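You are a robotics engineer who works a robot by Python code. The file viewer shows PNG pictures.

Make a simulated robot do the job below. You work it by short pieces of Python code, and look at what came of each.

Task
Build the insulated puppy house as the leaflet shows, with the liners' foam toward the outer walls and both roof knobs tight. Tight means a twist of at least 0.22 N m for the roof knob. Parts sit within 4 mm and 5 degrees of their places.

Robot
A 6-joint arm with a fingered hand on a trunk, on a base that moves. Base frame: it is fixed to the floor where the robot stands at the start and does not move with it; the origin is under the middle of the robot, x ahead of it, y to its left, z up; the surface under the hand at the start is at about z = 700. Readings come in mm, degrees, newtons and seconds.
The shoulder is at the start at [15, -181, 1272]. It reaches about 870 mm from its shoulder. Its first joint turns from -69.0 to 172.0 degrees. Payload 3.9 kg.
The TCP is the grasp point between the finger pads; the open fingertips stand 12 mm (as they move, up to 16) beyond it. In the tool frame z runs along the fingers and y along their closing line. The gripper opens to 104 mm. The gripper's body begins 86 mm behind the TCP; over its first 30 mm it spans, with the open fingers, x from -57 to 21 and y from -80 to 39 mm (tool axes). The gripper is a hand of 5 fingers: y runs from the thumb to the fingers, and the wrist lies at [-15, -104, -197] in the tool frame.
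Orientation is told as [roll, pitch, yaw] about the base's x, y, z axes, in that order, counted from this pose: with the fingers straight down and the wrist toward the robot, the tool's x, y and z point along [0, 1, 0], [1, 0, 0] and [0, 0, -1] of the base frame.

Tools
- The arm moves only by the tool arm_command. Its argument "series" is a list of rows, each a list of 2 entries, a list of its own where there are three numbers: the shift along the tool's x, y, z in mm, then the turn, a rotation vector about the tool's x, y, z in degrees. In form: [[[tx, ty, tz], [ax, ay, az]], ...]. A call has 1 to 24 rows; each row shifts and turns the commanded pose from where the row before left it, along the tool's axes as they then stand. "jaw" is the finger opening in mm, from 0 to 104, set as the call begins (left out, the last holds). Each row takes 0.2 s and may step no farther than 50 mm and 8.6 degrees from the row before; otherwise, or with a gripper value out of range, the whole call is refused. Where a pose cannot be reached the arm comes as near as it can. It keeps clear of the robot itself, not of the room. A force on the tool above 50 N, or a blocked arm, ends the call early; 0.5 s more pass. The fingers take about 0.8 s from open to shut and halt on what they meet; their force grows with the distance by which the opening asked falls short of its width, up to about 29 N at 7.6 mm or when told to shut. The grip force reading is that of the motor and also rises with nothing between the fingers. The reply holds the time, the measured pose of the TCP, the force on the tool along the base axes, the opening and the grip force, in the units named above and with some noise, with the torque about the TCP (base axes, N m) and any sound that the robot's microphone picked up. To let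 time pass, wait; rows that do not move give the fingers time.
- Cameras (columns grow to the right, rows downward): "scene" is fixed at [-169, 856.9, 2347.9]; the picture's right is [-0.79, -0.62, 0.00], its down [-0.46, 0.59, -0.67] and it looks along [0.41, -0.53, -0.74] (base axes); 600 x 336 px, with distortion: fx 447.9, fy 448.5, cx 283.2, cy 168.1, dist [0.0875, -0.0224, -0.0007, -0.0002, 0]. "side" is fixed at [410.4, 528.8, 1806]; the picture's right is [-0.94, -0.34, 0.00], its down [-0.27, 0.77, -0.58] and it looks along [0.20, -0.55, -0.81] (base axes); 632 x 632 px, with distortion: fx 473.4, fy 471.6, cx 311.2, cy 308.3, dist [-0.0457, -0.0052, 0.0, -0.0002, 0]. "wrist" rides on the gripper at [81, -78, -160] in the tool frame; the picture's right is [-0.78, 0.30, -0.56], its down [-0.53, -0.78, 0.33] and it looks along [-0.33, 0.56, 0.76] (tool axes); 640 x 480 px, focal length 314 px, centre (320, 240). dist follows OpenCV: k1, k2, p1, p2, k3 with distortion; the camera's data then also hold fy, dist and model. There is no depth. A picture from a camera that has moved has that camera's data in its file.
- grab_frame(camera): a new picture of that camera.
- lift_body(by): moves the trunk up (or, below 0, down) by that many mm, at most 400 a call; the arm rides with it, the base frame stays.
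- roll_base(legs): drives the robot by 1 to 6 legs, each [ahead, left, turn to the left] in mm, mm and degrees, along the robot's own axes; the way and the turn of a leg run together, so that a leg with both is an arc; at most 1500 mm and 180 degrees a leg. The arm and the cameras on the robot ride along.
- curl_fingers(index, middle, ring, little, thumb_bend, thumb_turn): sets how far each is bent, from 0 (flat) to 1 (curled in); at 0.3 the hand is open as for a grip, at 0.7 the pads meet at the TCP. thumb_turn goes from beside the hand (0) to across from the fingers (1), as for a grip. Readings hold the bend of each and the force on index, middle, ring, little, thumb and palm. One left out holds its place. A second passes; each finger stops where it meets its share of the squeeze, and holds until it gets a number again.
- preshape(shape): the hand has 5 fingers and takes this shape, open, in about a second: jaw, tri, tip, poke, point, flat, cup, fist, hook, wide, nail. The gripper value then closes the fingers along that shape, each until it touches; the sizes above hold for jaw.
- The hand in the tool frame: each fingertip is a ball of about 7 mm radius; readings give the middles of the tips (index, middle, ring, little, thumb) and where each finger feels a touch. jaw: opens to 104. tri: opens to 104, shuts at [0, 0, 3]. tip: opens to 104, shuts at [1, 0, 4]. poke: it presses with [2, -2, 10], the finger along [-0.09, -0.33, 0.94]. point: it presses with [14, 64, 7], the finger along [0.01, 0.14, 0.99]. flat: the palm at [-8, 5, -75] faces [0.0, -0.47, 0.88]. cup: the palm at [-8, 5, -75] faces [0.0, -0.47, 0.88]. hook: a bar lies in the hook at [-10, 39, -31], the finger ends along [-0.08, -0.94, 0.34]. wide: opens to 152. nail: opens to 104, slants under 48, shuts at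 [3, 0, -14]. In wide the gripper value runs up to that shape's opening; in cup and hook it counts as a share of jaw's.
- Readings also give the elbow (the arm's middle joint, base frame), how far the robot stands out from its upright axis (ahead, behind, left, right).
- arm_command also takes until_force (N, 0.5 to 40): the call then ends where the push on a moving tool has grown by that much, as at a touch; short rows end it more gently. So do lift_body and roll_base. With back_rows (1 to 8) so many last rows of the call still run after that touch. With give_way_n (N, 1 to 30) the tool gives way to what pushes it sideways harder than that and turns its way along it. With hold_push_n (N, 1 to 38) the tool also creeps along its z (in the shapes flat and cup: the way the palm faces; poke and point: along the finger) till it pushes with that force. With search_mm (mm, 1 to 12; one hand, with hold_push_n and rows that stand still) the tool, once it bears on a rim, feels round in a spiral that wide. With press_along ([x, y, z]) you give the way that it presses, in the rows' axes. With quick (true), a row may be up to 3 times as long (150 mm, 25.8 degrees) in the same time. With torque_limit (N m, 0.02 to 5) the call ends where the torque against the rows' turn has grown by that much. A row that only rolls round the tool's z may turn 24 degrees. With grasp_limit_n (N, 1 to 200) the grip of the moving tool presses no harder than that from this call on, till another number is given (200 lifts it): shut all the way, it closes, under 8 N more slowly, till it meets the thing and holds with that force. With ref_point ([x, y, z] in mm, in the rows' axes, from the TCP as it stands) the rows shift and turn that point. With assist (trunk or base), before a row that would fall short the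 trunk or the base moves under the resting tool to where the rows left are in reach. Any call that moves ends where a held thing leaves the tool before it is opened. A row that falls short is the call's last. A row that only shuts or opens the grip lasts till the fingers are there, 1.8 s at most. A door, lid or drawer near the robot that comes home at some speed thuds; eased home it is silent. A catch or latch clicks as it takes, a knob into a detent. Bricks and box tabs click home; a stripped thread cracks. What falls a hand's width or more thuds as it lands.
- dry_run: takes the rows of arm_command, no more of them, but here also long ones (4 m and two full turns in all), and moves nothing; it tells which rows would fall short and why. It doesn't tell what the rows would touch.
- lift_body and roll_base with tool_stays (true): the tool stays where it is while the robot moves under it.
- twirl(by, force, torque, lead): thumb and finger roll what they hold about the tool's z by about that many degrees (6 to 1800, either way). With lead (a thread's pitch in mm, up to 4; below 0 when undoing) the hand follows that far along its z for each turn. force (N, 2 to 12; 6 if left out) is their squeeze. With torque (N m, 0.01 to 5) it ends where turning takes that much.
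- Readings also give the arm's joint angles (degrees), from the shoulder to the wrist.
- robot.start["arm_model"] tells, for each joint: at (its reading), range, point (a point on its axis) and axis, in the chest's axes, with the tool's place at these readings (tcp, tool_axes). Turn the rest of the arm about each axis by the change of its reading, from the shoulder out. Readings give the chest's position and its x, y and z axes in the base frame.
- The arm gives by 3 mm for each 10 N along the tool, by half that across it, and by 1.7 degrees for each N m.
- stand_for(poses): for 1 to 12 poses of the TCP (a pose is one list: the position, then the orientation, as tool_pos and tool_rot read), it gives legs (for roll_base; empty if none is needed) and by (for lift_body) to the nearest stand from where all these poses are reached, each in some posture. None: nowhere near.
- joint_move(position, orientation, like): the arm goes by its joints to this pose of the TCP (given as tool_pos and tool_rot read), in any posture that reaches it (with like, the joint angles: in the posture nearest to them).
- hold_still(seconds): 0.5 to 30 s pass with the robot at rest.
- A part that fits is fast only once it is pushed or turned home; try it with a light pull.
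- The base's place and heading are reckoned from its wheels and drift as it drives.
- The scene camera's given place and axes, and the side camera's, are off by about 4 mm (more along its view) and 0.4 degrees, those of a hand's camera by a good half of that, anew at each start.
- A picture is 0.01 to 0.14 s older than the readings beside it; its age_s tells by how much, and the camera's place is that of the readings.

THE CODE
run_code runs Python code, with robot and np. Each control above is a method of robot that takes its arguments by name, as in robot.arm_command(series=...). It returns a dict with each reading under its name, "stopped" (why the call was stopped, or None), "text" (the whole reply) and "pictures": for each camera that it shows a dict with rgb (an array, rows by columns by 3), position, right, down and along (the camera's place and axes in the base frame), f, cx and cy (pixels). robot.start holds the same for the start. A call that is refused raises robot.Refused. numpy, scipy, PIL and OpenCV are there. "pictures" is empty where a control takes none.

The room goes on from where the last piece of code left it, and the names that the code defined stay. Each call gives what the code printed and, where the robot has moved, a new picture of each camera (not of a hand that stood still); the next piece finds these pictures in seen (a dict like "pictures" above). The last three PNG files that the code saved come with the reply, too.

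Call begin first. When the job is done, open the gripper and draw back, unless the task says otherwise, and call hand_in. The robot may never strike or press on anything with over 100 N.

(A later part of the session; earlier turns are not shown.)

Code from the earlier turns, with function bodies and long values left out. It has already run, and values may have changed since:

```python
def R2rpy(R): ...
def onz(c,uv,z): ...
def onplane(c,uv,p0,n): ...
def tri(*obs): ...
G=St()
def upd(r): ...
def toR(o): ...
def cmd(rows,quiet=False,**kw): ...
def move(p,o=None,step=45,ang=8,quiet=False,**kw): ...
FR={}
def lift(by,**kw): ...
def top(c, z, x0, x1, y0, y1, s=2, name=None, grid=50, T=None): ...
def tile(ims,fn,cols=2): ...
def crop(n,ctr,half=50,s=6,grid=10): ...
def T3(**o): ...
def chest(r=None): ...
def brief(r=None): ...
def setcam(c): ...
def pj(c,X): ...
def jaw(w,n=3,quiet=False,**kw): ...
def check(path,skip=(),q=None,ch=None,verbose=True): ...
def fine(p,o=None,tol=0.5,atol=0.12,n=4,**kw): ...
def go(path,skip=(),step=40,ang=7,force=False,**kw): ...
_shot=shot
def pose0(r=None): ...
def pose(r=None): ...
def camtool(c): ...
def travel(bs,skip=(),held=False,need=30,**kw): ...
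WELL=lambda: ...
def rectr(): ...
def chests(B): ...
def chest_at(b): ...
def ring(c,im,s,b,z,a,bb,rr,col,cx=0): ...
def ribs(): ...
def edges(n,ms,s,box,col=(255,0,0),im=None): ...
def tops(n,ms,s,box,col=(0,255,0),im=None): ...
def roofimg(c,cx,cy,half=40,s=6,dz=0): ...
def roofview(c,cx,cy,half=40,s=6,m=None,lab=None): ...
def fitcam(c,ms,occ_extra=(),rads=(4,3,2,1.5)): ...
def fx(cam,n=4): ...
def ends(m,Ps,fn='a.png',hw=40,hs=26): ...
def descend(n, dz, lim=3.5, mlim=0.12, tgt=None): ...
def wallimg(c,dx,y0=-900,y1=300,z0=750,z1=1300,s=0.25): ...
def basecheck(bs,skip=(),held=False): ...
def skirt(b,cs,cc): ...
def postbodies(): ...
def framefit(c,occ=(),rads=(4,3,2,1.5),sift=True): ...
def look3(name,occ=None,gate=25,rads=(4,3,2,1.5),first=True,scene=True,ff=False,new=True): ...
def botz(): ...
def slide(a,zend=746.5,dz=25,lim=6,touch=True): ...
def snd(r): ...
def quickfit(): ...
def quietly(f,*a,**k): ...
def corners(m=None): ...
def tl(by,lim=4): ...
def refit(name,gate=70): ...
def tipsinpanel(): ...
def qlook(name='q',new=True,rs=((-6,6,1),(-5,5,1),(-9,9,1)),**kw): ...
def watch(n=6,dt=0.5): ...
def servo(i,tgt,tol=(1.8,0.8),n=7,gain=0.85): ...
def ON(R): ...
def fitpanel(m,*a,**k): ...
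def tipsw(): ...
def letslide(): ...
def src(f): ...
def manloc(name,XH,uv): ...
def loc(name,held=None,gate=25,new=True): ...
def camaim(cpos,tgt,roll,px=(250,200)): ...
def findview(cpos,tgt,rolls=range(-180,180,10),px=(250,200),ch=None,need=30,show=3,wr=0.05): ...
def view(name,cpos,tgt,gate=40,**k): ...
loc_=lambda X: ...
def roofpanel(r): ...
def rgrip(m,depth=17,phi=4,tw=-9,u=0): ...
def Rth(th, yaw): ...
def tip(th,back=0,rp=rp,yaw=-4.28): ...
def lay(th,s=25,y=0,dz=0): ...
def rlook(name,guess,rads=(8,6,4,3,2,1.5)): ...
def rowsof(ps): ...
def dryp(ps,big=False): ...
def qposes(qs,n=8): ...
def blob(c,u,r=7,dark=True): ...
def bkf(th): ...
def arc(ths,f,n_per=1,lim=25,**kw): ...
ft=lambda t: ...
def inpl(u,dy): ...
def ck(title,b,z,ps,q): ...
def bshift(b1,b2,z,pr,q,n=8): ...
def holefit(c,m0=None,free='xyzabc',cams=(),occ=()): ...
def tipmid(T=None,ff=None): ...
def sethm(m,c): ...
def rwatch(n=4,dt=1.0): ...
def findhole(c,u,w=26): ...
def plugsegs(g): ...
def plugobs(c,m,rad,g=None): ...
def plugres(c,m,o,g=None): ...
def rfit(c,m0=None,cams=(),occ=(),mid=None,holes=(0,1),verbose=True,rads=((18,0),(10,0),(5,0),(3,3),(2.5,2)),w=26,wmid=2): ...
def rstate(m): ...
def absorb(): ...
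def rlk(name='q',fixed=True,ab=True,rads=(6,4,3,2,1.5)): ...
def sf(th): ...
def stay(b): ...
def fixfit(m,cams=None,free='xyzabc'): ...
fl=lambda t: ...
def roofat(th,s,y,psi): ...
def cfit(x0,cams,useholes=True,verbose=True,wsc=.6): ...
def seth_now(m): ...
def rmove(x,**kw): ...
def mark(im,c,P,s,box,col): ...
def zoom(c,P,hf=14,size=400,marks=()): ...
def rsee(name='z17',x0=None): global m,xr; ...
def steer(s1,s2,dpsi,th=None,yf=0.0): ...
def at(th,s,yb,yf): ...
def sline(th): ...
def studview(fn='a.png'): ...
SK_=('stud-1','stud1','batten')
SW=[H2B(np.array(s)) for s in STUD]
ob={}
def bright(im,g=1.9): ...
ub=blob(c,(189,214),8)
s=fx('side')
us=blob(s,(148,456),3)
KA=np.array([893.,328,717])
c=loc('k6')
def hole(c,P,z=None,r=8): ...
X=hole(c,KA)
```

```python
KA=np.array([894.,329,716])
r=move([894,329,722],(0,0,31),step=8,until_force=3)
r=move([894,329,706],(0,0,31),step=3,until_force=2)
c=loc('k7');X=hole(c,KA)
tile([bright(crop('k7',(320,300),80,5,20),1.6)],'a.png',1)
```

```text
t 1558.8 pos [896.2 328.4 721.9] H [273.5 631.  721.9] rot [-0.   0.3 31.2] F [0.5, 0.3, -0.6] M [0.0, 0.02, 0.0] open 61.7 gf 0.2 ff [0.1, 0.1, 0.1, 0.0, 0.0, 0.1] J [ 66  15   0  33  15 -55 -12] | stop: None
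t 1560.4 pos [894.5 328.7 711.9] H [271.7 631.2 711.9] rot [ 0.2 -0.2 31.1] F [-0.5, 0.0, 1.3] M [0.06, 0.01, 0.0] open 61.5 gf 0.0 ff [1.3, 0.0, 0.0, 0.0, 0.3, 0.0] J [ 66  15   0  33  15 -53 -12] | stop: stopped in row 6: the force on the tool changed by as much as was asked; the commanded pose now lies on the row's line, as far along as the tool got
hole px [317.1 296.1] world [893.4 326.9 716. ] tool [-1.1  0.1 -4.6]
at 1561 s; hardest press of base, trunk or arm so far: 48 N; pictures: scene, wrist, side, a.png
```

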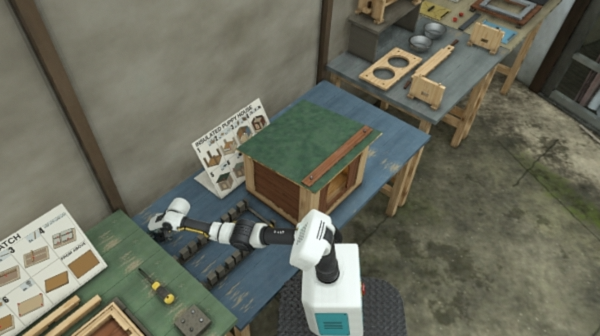

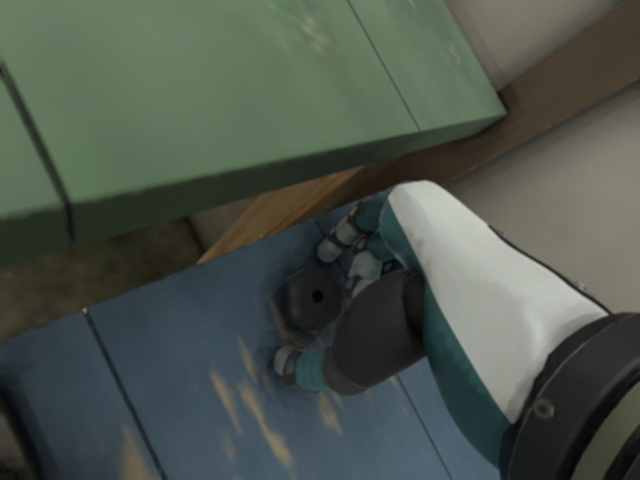

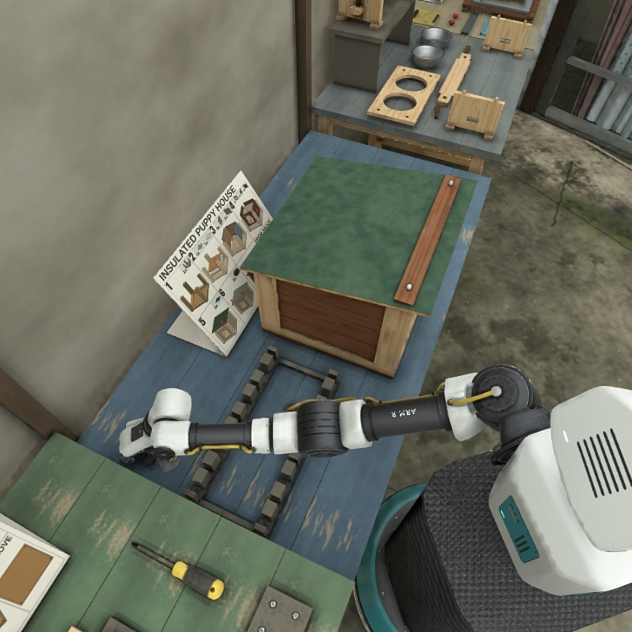

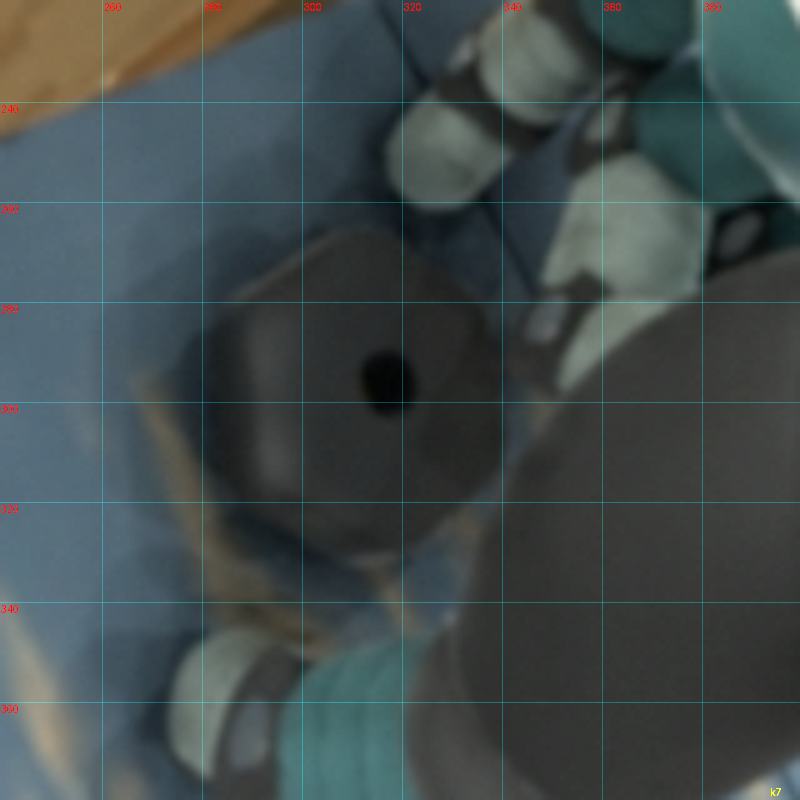

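```python
tl(2,6)
r=jaw(44,3);r=jaw(0,6,grasp_limit_n=8);print(r['fingertips'])
c=loc('k8');X=hole(c,KA);print(r['text'][:900])
tile([bright(crop('k8',(320,300),80,5,20),1.6)],'a.png',1)
```

```text
trunk 2 z 714.0 F [-0.6, 0.3, 0.3] 
t 1563.3 pos [895.2 328.8 714.7] H [272.4 631.3 714.7] rot [-0.3 -0.2 30.6] F [0.4, -0.4, 0.0] M [-0.01, 0.0, 0.02] open 44.0 gf 0.0 ff [0.1, 0.1, 0.0, 0.1, 0.0, 0.0] J [ 65  14   0  33  14 -53 -11] | stop: None
t 1565.5 pos [895.2 328.9 714.6] H [272.5 631.4 714.6] rot [-0.3 -0.2 30.6] F [-0.2, -1.2, -0.4] M [0.01, 0.01, 0.0] open 34.7 gf 8.1 ff [6.4, 0.1, 0.1, 0.0, 6.6, 0.0] J [ 65  14   0  33  14 -53 -11] | stop: None
[[0.3, 23.5, 4.4], [-9.4, -2.9, -57.9], [-24.9, -4.2, -64.5], [-37.0, -6.2, -70.4], [0.1, -24.9, 2.6]]
hole px [316.  296.5] world [894.  327.8 716. ] tool [-1.6  0.6 -2.4]
time_s: 1565.5
tool_pos: [633.2, 785.1, 714.6]
tool_rot: [-0.3, -0.2, 55.7]
wrist_force: [-0.2, -1.2, -0.4]
mean force: [0.04, -0.21, -0.02]
moment: [0.01, 0.01, 0.0]
opening: 34.7
grasp_force: 8.1
shape: tip
bend: [0.56, 1.0, 1.0, 1.0, 0.57, 1.0]
finger forces: [6.4, 0.1, 0.1, 0.0, 6.6, 0.0]
fingertips: [[0.3, 23.5, 4.4], [-9.4, -2.9, -57.9], [-24.9, -4.2, -64.5], [-37.0, -6.2, -70.4], [0.1, -24.9, 2.6]]
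touch: [[-0.7, 19.8, 4.2], -, -, -, [1.4, -19.9, 2.9]]
joint angles: [65.1, 14.4, 0.0, 33.2, 14.1, -53.3, -10.8]
elbow: [329.2, 513.1, 953.6]
joints allow a turn about the tool's z of: [40.0, -10.0]
trunk travel left (down, up): [-214.0, 243.0]
robot x, y, heading: [-72.5, 363.2, 59.1]
stands out: [775.0, 323.0, 284.0, 449.0]
chest position: [-61.2, 372.4, 1107.3]
chest axes: [[0.5068, 0.8476, -0.1573], [-0.8581, 0.5135, 0.0029], [0.0832, 0.1336, 0.9875]]
hardest press of base, trunk or
at 1566 s; hardest press of base, trunk or arm so far: 48 N; pictures: scene, wrist, side, a.png
```

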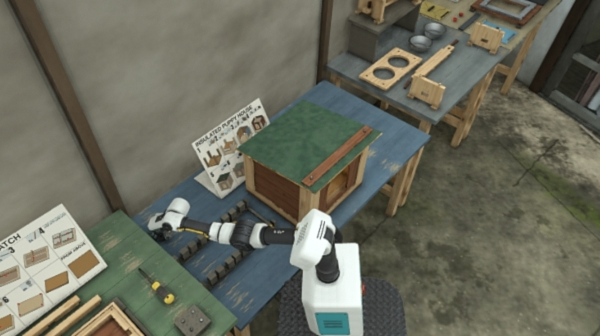

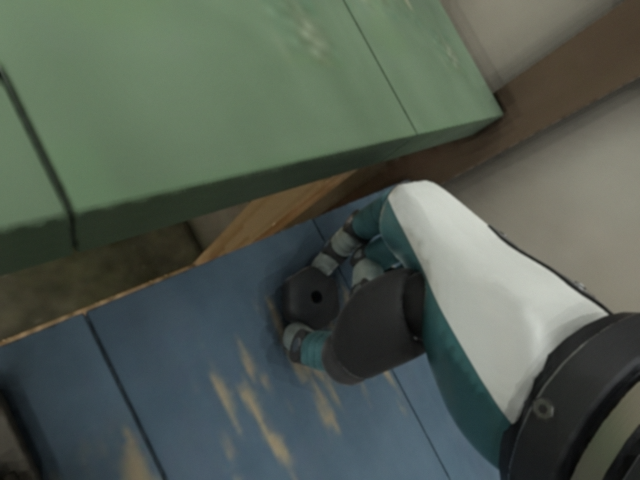

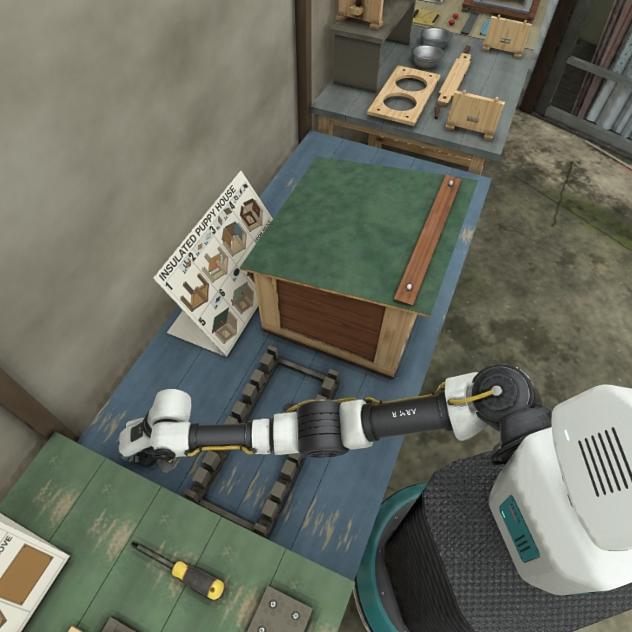

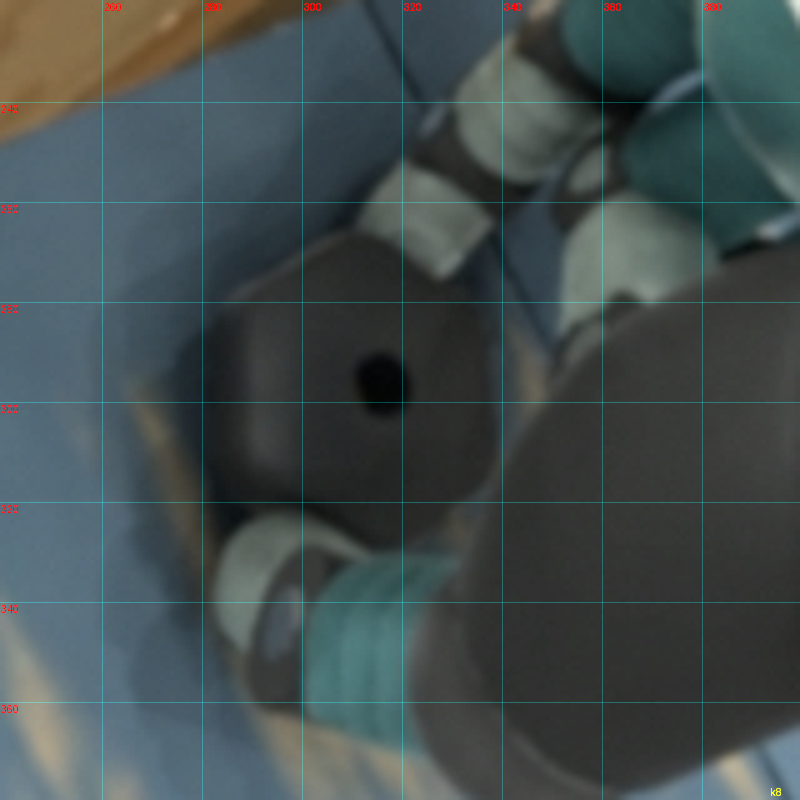

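```python
def inh(name):
    c=loc(name);p,R=c['tool'];ub=blob(c,(316,296.5),8);print(name,'hole px',ub,'open',G.r['opening'],G.r['finger forces']);return c
tl(25,6);inh('k9')
go([(pose()[0]+[-10,-20,70],(0,0,28)),((840,240,950),(0,0,15))],step=30);inh('k10')
tile([bright(crop(n,(320,300),60,5,20),1.6) for n in('k8','k9','k10')],'a.png',3)
```

```text
trunk 25 z 739.0 F [0.8, 0.1, -0.7] 
k9 hole px [316.1 296.3] open 34.5 [6.5, 0.1, 0.0, 0.0, 6.6, 0.0]
    [886.  309.2 809.2] q [ 59.  17.   0.  53.  13. -69.  -5.] ok True marg 35 det 0.72 clr 33 ('green', 17)
    [840. 240. 950.] q [ 57.  24.   0.  83.  12. -97.  11.] ok True marg 18 det 1.16 clr 86 ('green', 17)
t 1571.9 pos [841.5 242.2 952.9] H [225.  541.1 952.9] rot [ 0.1 -0.1 15.2] F [0.0, 0.2, 0.1] M [-0.03, 0.01, -0.02] open 34.5 gf 7.6 ff [6.4, 0.2, 0.0, 0.1, 6.5, 0.0] J [ 58  24   0  81  12 -96  10] | stop: None
k10 hole px [316.2 296.3] open 34.5 [6.3, 0.1, 0.0, 0.1, 6.5, 0.0]
at 1572 s; hardest press of base, trunk or arm so far: 48 N; pictures: scene, wrist, side, a.png
```

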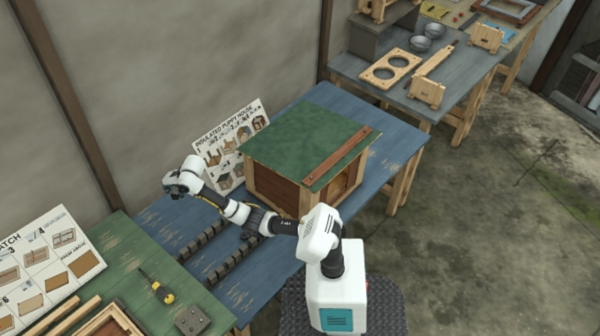

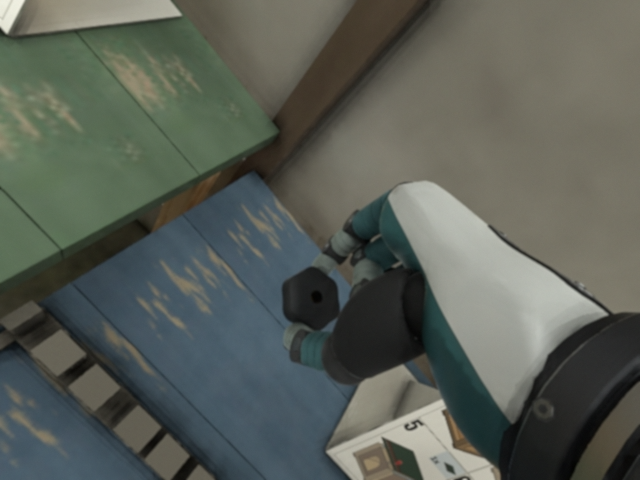

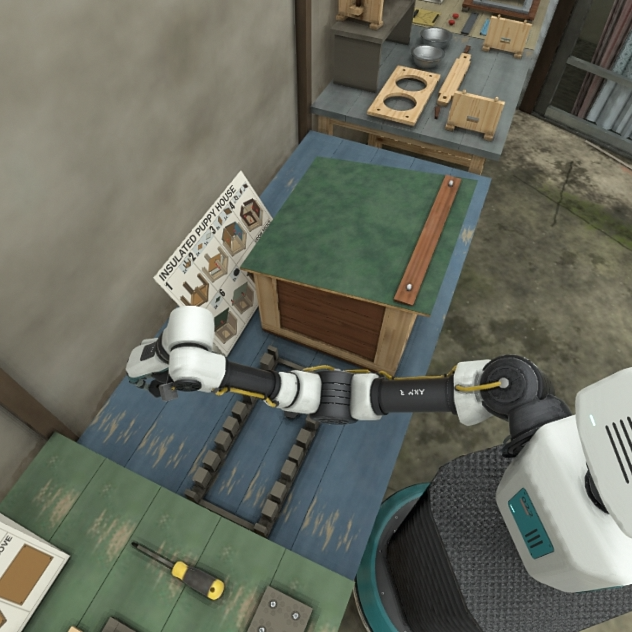

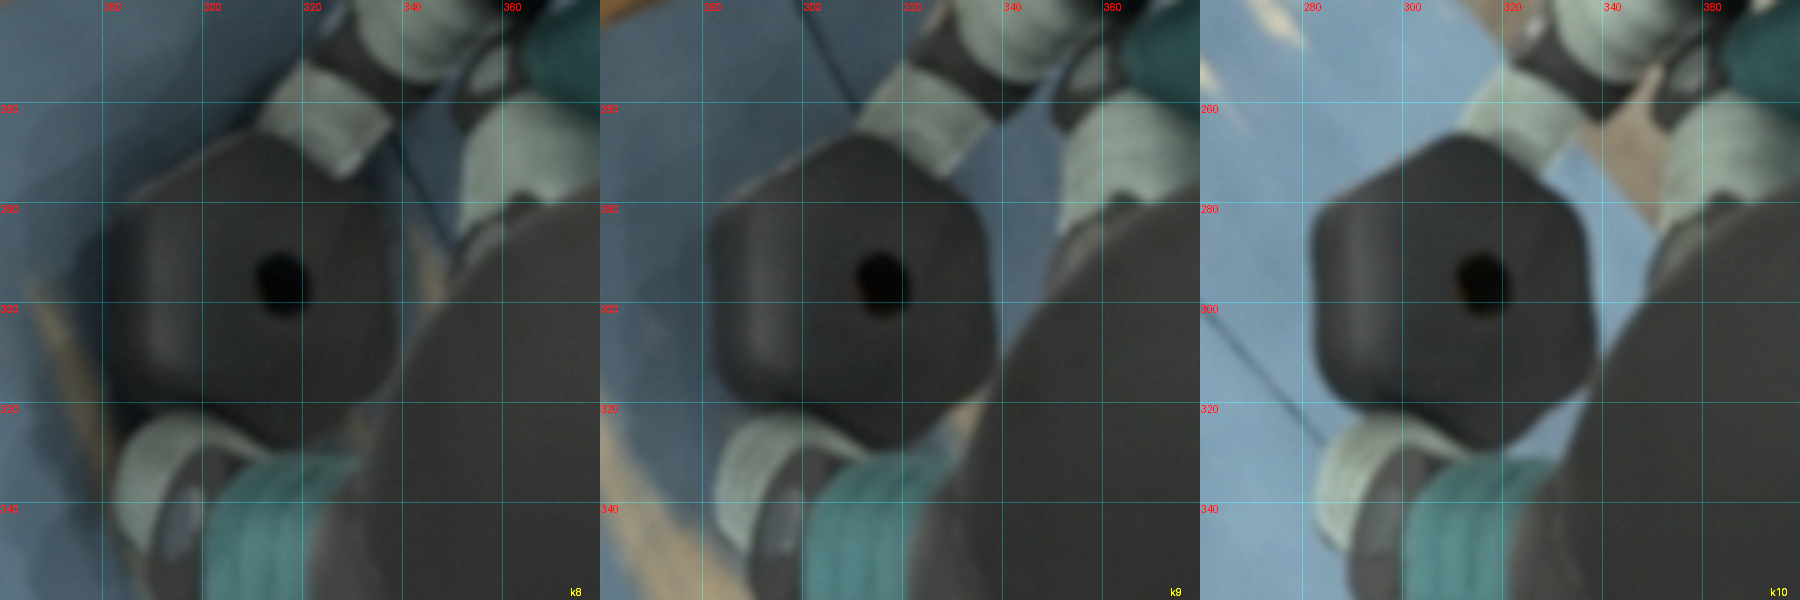

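```python
print(chest()[0]);lift(1338-chest()[0][2]);brief()
p,R=pose();print(R2rpy(R))
move([p[0]-15,p[1],1150],(0,0,15),step=25)
print(basecheck([(-120,240,30),(-165,45,-7)]))
travel([(-120,240,30),(-165,45,-7)])
G.nosift=False;c=loc('k11',gate=50);G.nosift=True;print(blob(c,(316,296.5),8));brief()
```

```text
[  83.5  244.  1133.7]
t 1575.5 pos [ 841.4  241.7 1155. ] H [ 225.1  540.6 1155. ] rot [ 0.1  0.  15.2] F [0.0, -0.3, -0.1] M [-0.03, -0.01, 0.04] open 34.5 gf 7.3 ff [6.3, 0.0, 0.0, 0.0, 6.5, 0.1] J [ 56  21   0  70   8 -90   8] | stop: None
chest [-80.4, 335.3, 1340.3] [[0.5135, 0.8581, -0.0027], [-0.8581, 0.5135, 0.0032], [0.0042, 0.0007, 1.0]] [-444.0, 14.0]
t 1575.5 pos [ 841.4  241.7 1155. ] H [ 225.1  540.6 1155. ] rot [ 0.1  0.  15.2] F [0.0, -0.3, -0.1] M [-0.03, -0.01, 0.04] open 34.5 gf 7.3 ff [6.3, 0.0, 0.0, 0.0, 6.5, 0.1] J [ 56  21   0  70   8 -90   8] | stop: None
[ 0.1  0.  15.2]
t 1576.4 pos [ 827.6  240.6 1150.3] H [ 211.3  538.5 1150.3] rot [ 0.  -0.1 15.2] F [-0.5, -0.2, -0.9] M [0.0, -0.03, 0.0] open 34.5 gf 8.3 ff [6.3, 0.1, 0.1, 0.0, 6.5, 0.0] J [ 53  21   0  75   9 -92  10] | stop: None
basecheck (74, array([-165. ,   45. ,   -4.9])) body 25
74
basecheck (74, array([-165. ,   45. ,   -4.9])) body 25
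t 1579.1 pos [ 622.9  189.8 1151.3] H [  10.7  473.3 1151.3] rot [-0.2 -0.1 11.1] F [0.5, 0.6, -0.8] M [0.05, -0.01, 0.01] open 34.4 gf 7.9 ff [6.5, 0.0, 0.0, 0.0, 6.7, 0.0] J [ 53  21   0  75   8 -92  10] | stop: None
base [-121.   241.7   30.1]
t 1583.1 pos [ 396.7 -454.2 1150.4] H [-169.1 -185.1 1150.4] rot [ -0.3  -0.1 -26.3] F [0.0, 1.1, -0.3] M [0.01, 0.04, 0.0] open 34.3 gf 7.4 ff [6.6, 0.0, 0.0, 0.0, 6.5, 0.0] J [ 53  21   0  75   8 -92  10] | stop: None
base [-166.9   39.3   -6.9]
reloc: too few
tool corr [-0.7 -1.2 -1.1] [0.11, -0.04, 0.04]
[316.4 296.2]
t 1583.6 pos [ 395.9 -454.9 1149.7] H [-169.8 -185.9 1149.7] rot [ -0.2  -0.1 -26.3] F [-0.6, -0.7, 0.5] M [0.02, 0.02, 0.02] open 34.3 gf 7.8 ff [6.5, 0.0, 0.1, 0.0, 6.7, 0.0] J [ 53  21   0  75   8 -92  10] | stop: None
at 1584 s; hardest press of base, trunk or arm so far: 48 N; pictures: scene, wrist, side
```

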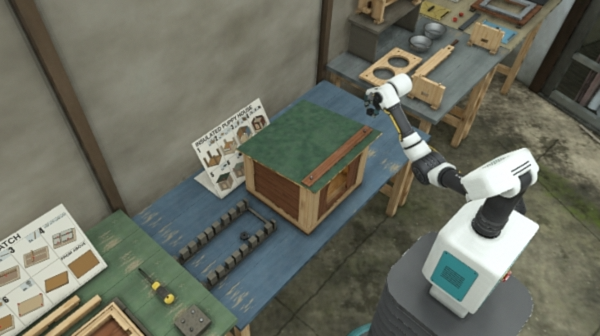

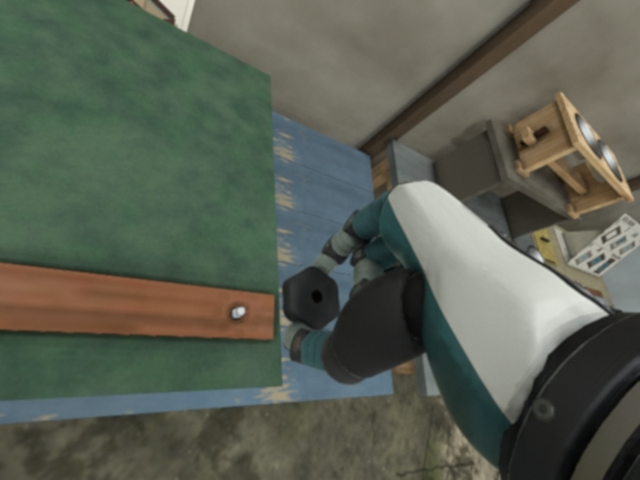

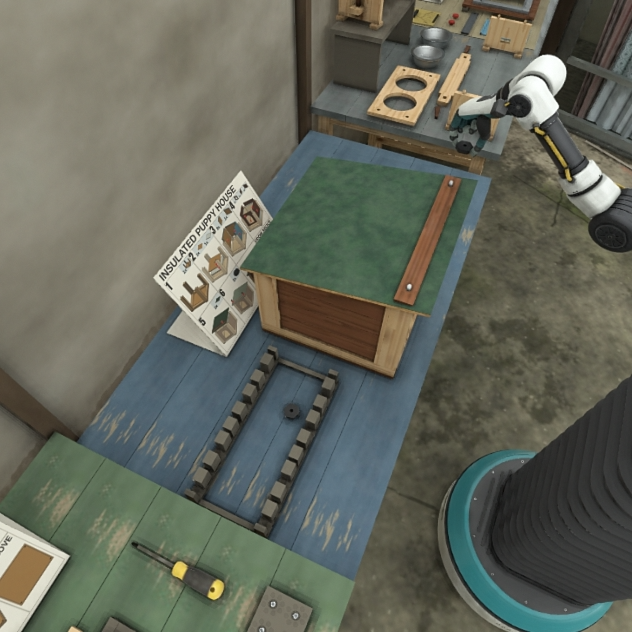

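```python
S1=SW[1].copy();print(onz(FR['k11'],(239,311),1055.8))
go([(S1+[0,-40,50],(0,0,0))],skip=SK_);loc('s1')
go([(S1+[55,-20,50],(0,0,0))],skip=SK_);loc('s2')
go([(S1+[0,0,85],(0,0,0))],skip=SK_);loc('s3')
ims=[]
for n in('k11','s1','s2','s3'):
    u=pj(FR[n],S1[None])[0];print(n,u);ims.append(crop(n,u,22,10,5))
tile(ims,'a.png',2)
```

```text
[ 402.1 -444.4 1055.8]
    [ 399.8 -485.2 1105.8] q [ 54.  28.   0.  63.  31. -84. -19.] ok True marg 26 det 1.12 clr 91 ('roofF', 17)
t 1585.6 pos [ 400.2 -486.1 1105. ] H [-163.3 -216.7 1105. ] rot [ 0.4 -0.  -0. ] F [-0.2, 0.0, -0.3] M [0.01, 0.0, -0.01] open 34.3 gf 7.8 ff [6.5, 0.0, 0.0, 0.1, 6.6, 0.1] J [ 55  28   0  61  31 -83 -19] | stop: None
    [ 454.8 -465.2 1105.8] q [ 66.  21.   0.  43.  23. -76. -23.] ok True marg 35 det 0.89 clr 94 ('roofF', 17)
t 1587.1 pos [ 453.8 -465.6 1104.7] H [-111.3 -192.5 1104.7] rot [-0.4 -0.1 -0. ] F [-0.9, -0.5, 0.6] M [-0.03, 0.03, -0.03] open 34.3 gf 7.5 ff [6.4, 0.0, 0.0, 0.0, 6.7, 0.1] J [ 67  21   0  41  23 -75 -24] | stop: None
    [ 399.8 -445.2 1140.8] q [ 53.  26.   0.  74.  29. -92. -13.] ok True marg 23 det 1.10 clr 106 ('roofF', 17)
t 1588.6 pos [ 398.4 -441.6 1140.4] H [-168.3 -172.5 1140.4] rot [-0.1  0.3 -0.2] F [0.2, 0.1, 0.1] M [0.02, 0.01, 0.01] open 34.3 gf 7.5 ff [6.4, 0.0, 0.0, 0.0, 6.5, 0.0] J [ 53  25   0  73  28 -92 -13] | stop: None
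k11 [240.  313.8]
s1 [228.7 282.6]
s2 [218.8 371.7]
s3 [261.3 316.9]
at 1589 s; hardest press of base, trunk or arm so far: 48 N; pictures: scene, wrist, side, a.png
```

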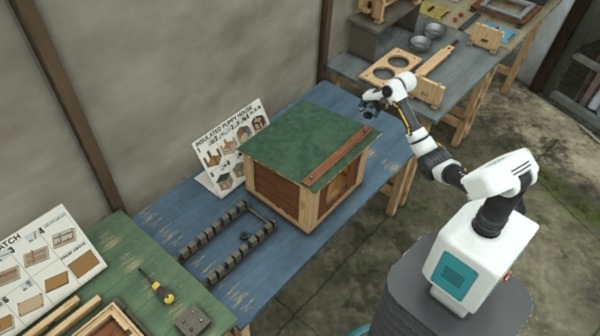

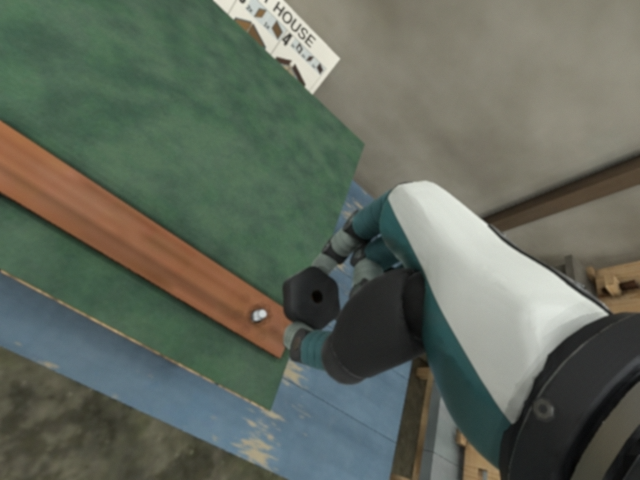

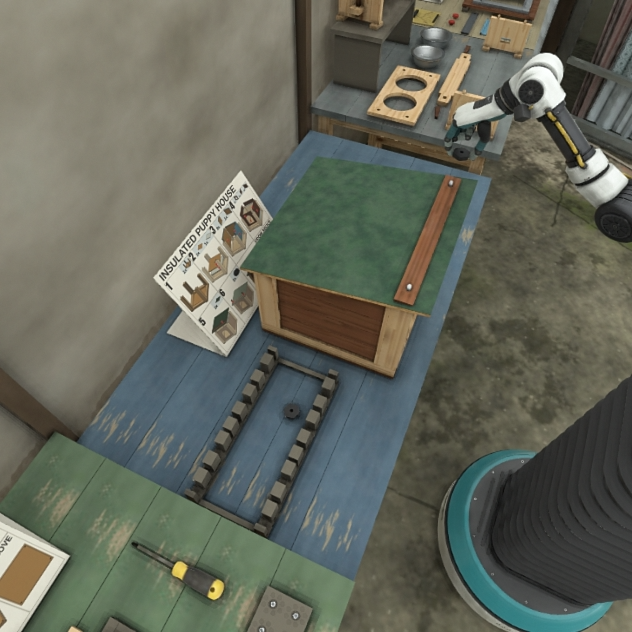

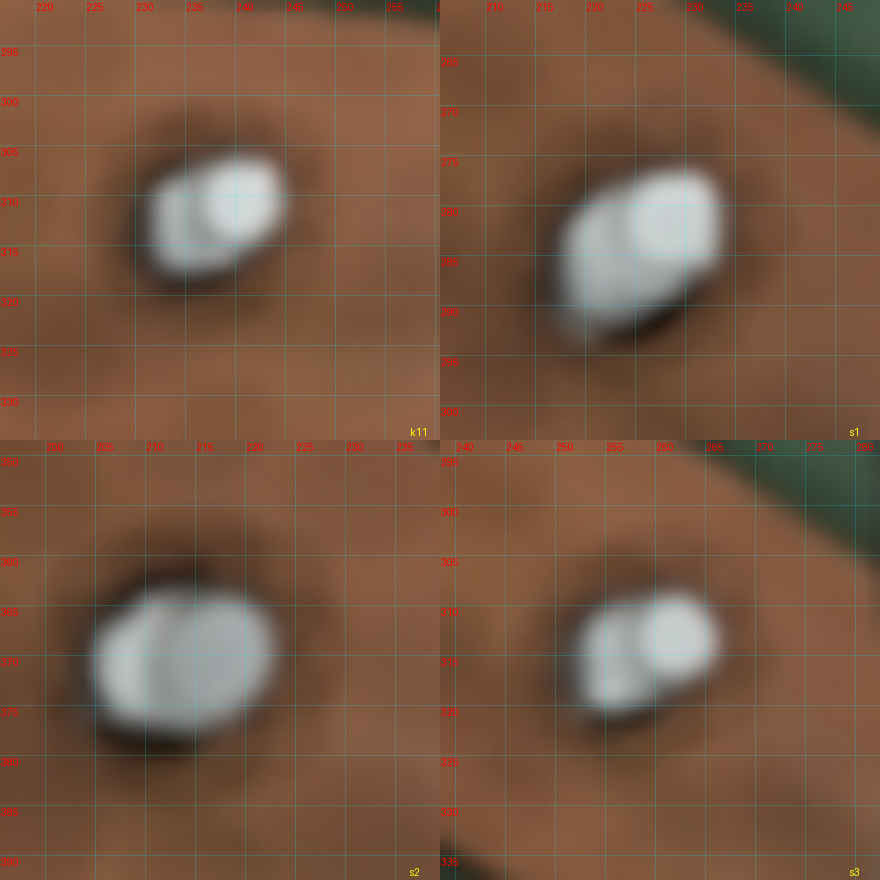

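```python
o=dict(k11=(240.8,310.5),s1=(228.8,281.5),s2=(217.3,369.8),s3=(262.0,313.2))
X=T3(**o)
for n in o: 
    c=FR[n];print(n,onz(c,o[n],X[2]))
S1=X.copy()
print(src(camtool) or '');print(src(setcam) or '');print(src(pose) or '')
# hole in tool frame as function of depth
c=FR['s3'];p,R=c['tool']
for zt in(-2,-4,-6): 
    print(zt,R.T@(onplane(c,(316.3,296.3),p+R@[0,0,zt],R[:,2])-p))
```

```text
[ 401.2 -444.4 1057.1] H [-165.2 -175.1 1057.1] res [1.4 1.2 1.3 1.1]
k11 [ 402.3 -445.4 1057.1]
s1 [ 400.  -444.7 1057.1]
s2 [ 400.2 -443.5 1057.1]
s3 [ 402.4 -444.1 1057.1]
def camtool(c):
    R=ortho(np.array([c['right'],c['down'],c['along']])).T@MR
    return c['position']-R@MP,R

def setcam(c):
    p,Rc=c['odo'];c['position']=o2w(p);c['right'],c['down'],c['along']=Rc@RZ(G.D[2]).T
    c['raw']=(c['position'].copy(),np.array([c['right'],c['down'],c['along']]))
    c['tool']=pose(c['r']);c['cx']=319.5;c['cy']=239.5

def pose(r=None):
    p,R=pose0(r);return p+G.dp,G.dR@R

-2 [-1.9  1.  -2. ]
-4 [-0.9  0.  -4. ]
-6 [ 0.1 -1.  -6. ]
at 1589 s; hardest press of base, trunk or arm so far: 48 N; pictures: none, as the robot has not moved
```

```python
S1=np.array([401.4,-444.3,1057.]);HT=np.array([-0.6,-0.3,14.6])
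R=toR((0,0,0));tg=S1-R@HT
jaw(0,2,grasp_limit_n=11,quiet=True)
move(tg+[0,0,45],(0,0,0),step=20,quiet=True);fine(tg+[0,0,40],(0,0,0),n=3)
c=loc('s4');print(blob(c,(316,296.5),8));p,R=c['tool'];print('cam tool',p,R2rpy(R),'knob bottom',p+R@HT)
s=fx('side',6)
tile([crop('s4',(285,305),45,8,10),zoom(s,S1+[0,0,20],24,720,marks=[(S1,(255,0,0)),(p+R@HT,(0,255,0)),(p+R@[-0.6,-0.3,-4.5],(255,255,0))])],'a.png',2)
```

```text
fine err [-0.9  0.1  0. ] [-0.1, -0.1, 0.25] F [0.5, 0.1, -0.3]
[316.  295.4]
cam tool [ 399.4 -444.1 1110.2] [ 0.1  0.3 -0. ] knob bottom [ 399.  -444.7 1095.6]
at 1593 s; hardest press of base, trunk or arm so far: 48 N; pictures: scene, wrist, side, a.png
```

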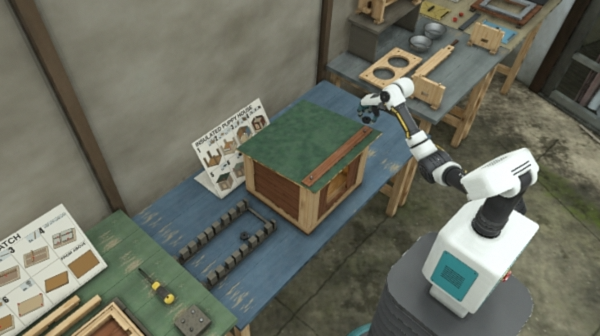

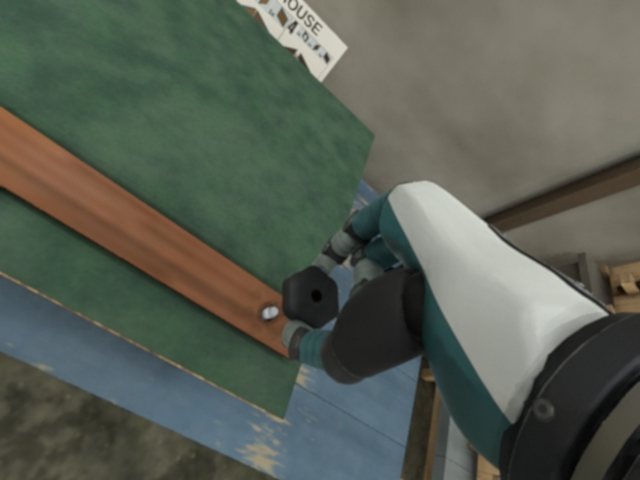

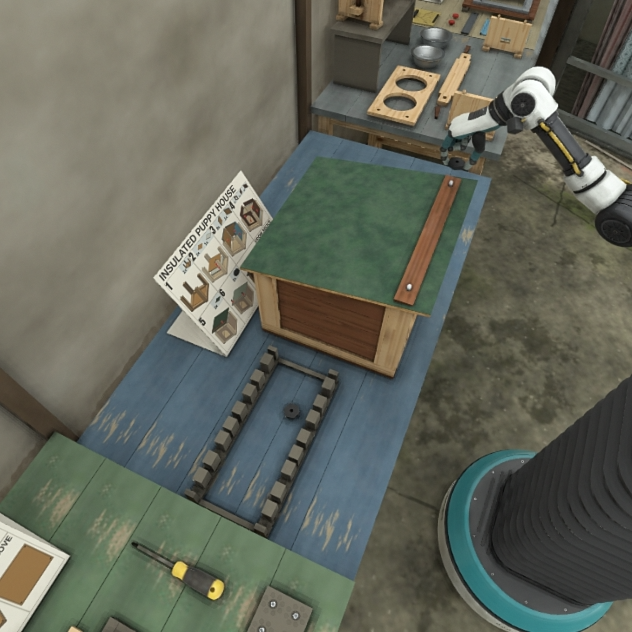

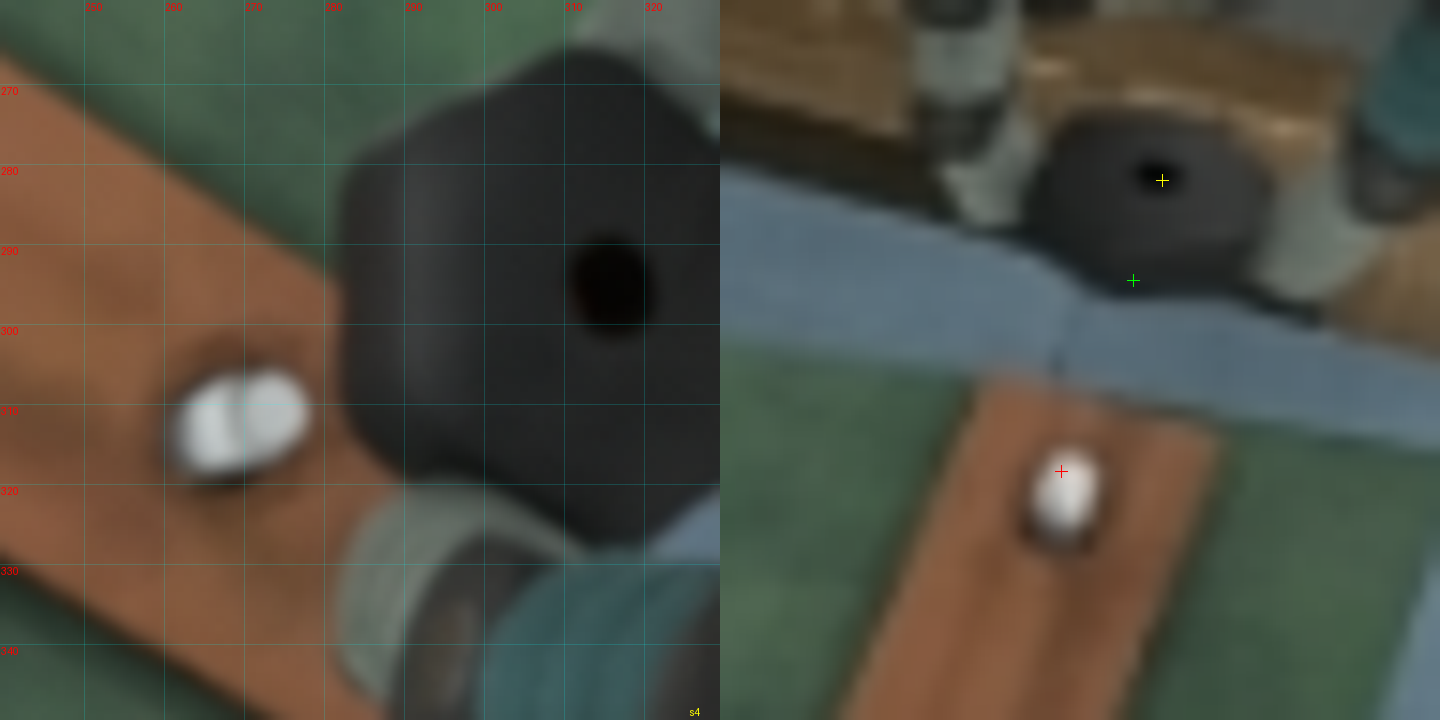

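```python
c=FR['s4'];p,R=c['tool'];Xs=onz(c,(273.3,310.8),1057);print(Xs,'tool',R.T@(Xs-p));brief()
hb=p+R@np.array([-0.5,0.2,14.6]);d=Xs-hb;print('d',d)
d[0]-=0.7
p0,_=pose();tg=p0+[d[0],d[1],0];fine(tg+[0,0,-18],(0,0,0),n=3);print(tg)
r=tl(-26,2.5);brief();print(r['fingertips'],r['text'].split('touch:')[1][:80])
c=loc('s5');print(blob(c,(316,296.5),8));s=fx('side',6)
tile([bright(crop('s5',(305,300),45,8,10),1.5),zoom(s,S1+[0,0,10],24,720)],'a.png',2)
```

```text
[ 399.3 -444.2 1057. ] tool [-0.3  0.1 53.2]
t 1592.6 pos [ 402.6 -443.9 1111.9] H [-163.9 -174.5 1111.9] rot [ 0.1  0.2 -0. ] F [0.1, -0.3, 0.1] M [-0.05, -0.01, -0.02] open 34.1 gf 10.9 ff [10.4, 0.0, 0.0, 0.0, 10.4, 0.0] J [ 51  25   0  70  28 -88 -14] | stop: None
d [ -0.2   0.3 -38.6]
fine err [ 1.2 -2.8 -0.6] [0.3, 0.1, 0.25] F [0.5, 0.5, -0.5]
[ 401.7 -443.6 1111.9]
trunk -26 z 1072.6 F [0.1, -0.4, 0.0] 
t 1597.0 pos [ 398.5 -443.2 1072.6] H [-168.  -174.1 1072.6] rot [-0.2 -0.1  0.4] F [0.1, -0.4, 0.0] M [0.02, 0.01, -0.01] open 34.1 gf 11.3 ff [10.8, 0.0, 0.1, 0.0, 10.8, 0.0] J [ 49  25   0  72  29 -86 -14] | stop: None
[[0.3, 23.5, 4.4], [-8.9, -3.3, -59.1], [-25.1, -3.9, -66.0], [-37.0, -6.2, -70.4], [0.9, -24.2, 2.9]]  [[-0.4, 19.8, 3.9], -, -, -, [1.4, -18.2, 4.0]]
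joint angles: [48.9, 25.4, 0.0,
[317.1 295.4]
at 1598 s; hardest press of base, trunk or arm so far: 48 N; pictures: scene, wrist, side, a.png
```

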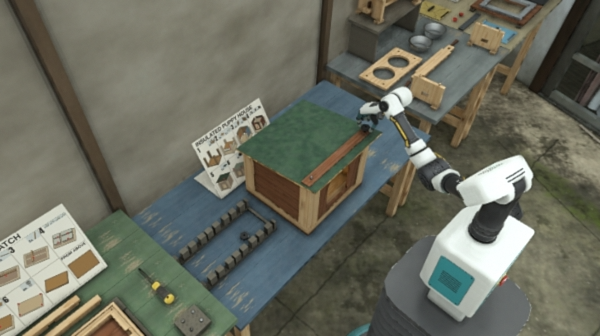

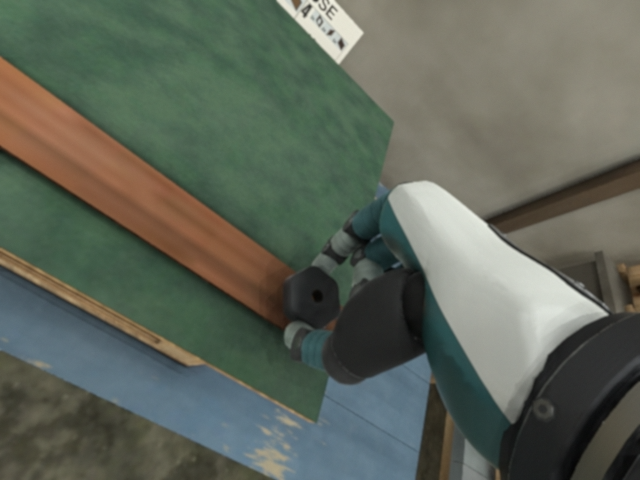

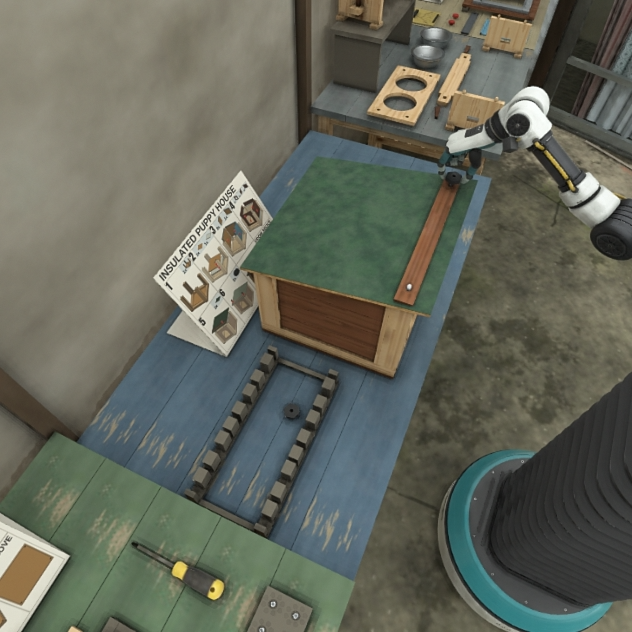

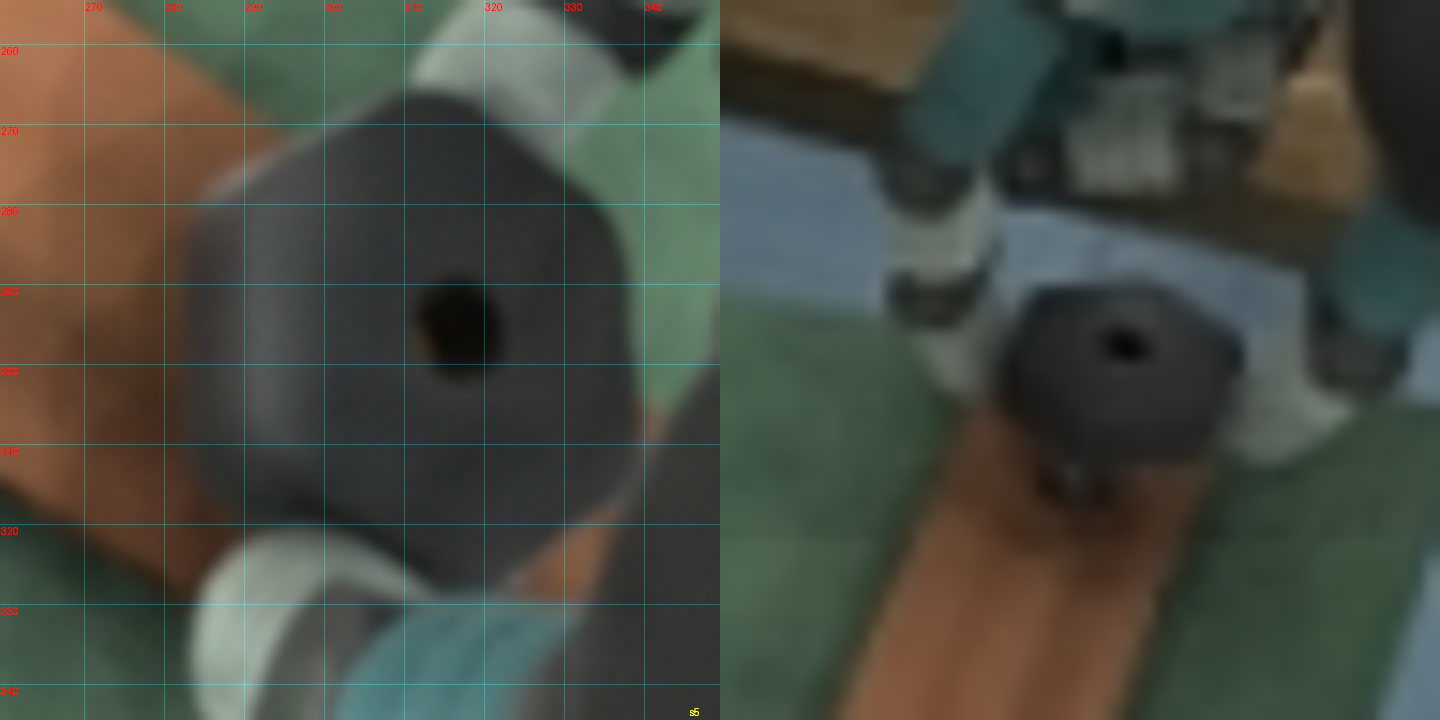

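```python
c=FR['s5'];p,R=c['tool'];print('camtool',p,'pose',pose()[0],'hole bottom',p+R@[-0.5,0.2,14.6])
for i in range(3):
    r=upd(robot.hold_still(seconds=0.5));print(pose()[0],r['tool_pos'])
s=fx('side',8)
uh=blob(s,pj(s,(p+R@[-0.5,0,-4.7])[None])[0],2);print('hole px',uh,'->',onz(s,uh,p[2]+4.7))
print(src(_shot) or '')
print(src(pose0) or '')
```

```text
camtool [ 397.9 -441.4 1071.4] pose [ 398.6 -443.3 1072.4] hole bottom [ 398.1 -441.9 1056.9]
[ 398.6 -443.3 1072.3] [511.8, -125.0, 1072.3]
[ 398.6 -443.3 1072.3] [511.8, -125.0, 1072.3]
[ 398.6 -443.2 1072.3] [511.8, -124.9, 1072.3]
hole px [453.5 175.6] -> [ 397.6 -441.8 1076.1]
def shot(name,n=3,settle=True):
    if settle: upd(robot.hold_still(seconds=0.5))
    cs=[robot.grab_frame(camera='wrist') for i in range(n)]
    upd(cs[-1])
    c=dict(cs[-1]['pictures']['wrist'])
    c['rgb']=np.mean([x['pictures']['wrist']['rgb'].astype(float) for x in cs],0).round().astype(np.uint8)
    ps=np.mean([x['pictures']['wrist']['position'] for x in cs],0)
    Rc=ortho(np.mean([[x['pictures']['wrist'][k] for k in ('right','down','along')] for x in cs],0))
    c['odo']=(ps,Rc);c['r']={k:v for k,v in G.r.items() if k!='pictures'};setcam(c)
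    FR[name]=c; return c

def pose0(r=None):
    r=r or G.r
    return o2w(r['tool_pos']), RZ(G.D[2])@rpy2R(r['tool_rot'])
at 1599 s; hardest press of base, trunk or arm so far: 48 N; pictures: scene, wrist, side
```

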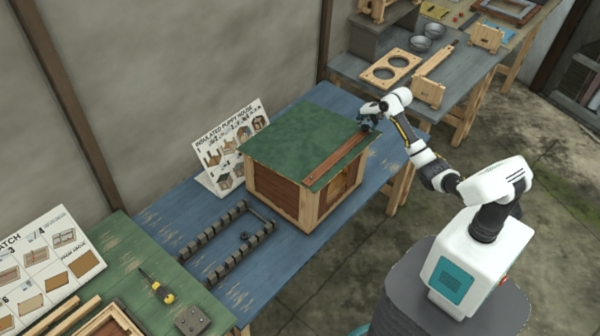

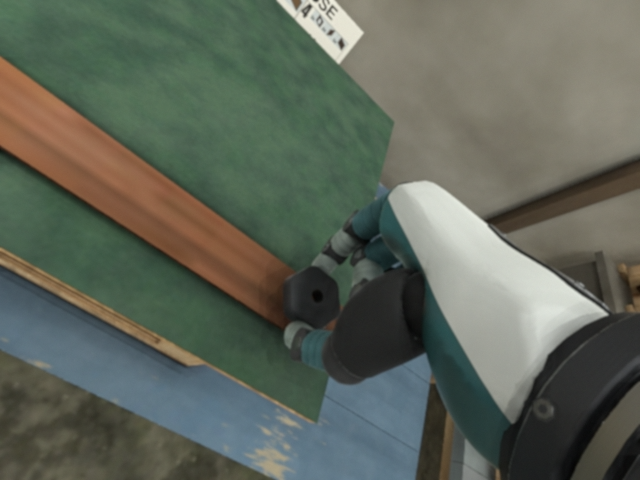

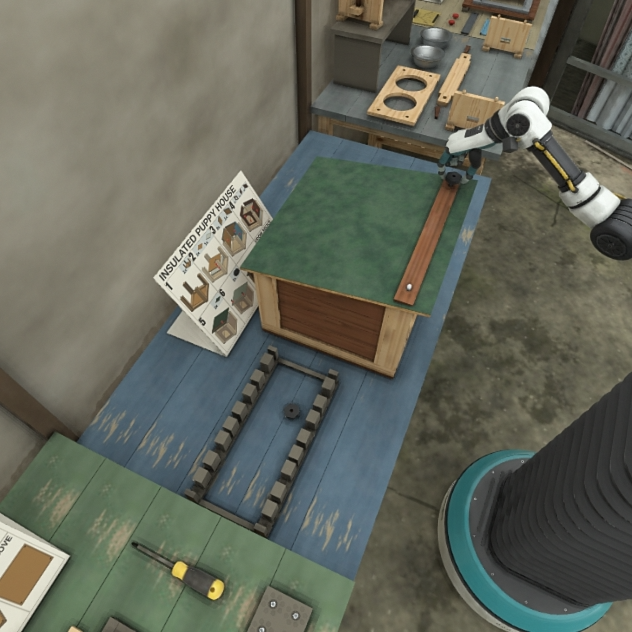

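```python
r=move(pose()[0]+[1.2,-1.0,0],None,quiet=True)
r=cmd([[[0,0,1.5],[0,0,0]]]*6,until_force=2.5)
print(r['text'].split('touch:')[1][:60])
c=loc('s6');print(blob(c,(316,296.5),8));brief();s=fx('side',6)
tile([bright(crop('s6',(305,300),45,8,10),1.5),zoom(s,S1+[0,0,10],24,720)],'a.png',2)
```

```text
t 1601.6 pos [ 400.8 -444.8 1061.8] H [-165.6 -175.5 1061.8] rot [ 0.  -0.1  0.4] F [1.6, 0.3, -0.5] M [0.01, 0.0, 0.03] open 33.1 gf 10.9 ff [10.9, 0.0, 0.1, 0.0, 9.8, 0.0] J [ 49  25   0  71  29 -85 -14] | stop: stopped in row 6: the force on the tool changed by as much as was asked; the commanded pose now lies on the row's line, as far along as the tool got
 [[-0.9, 21.2, 3.5], -, -, -, [1.1, -18.7, 2.5]]
joint angle
[316.9 295.1]
t 1602.1 pos [ 400.9 -444.9 1061.9] H [-165.5 -175.6 1061.9] rot [-0.1 -0.1  0.4] F [2.1, -0.1, 0.0] M [0.01, 0.01, 0.02] open 33.1 gf 11.2 ff [10.9, 0.1, 0.0, 0.1, 9.8, 0.1] J [ 49  25   0  71  29 -85 -14] | stop: None
at 1602 s; hardest press of base, trunk or arm so far: 48 N; pictures: scene, wrist, side, a.png
```

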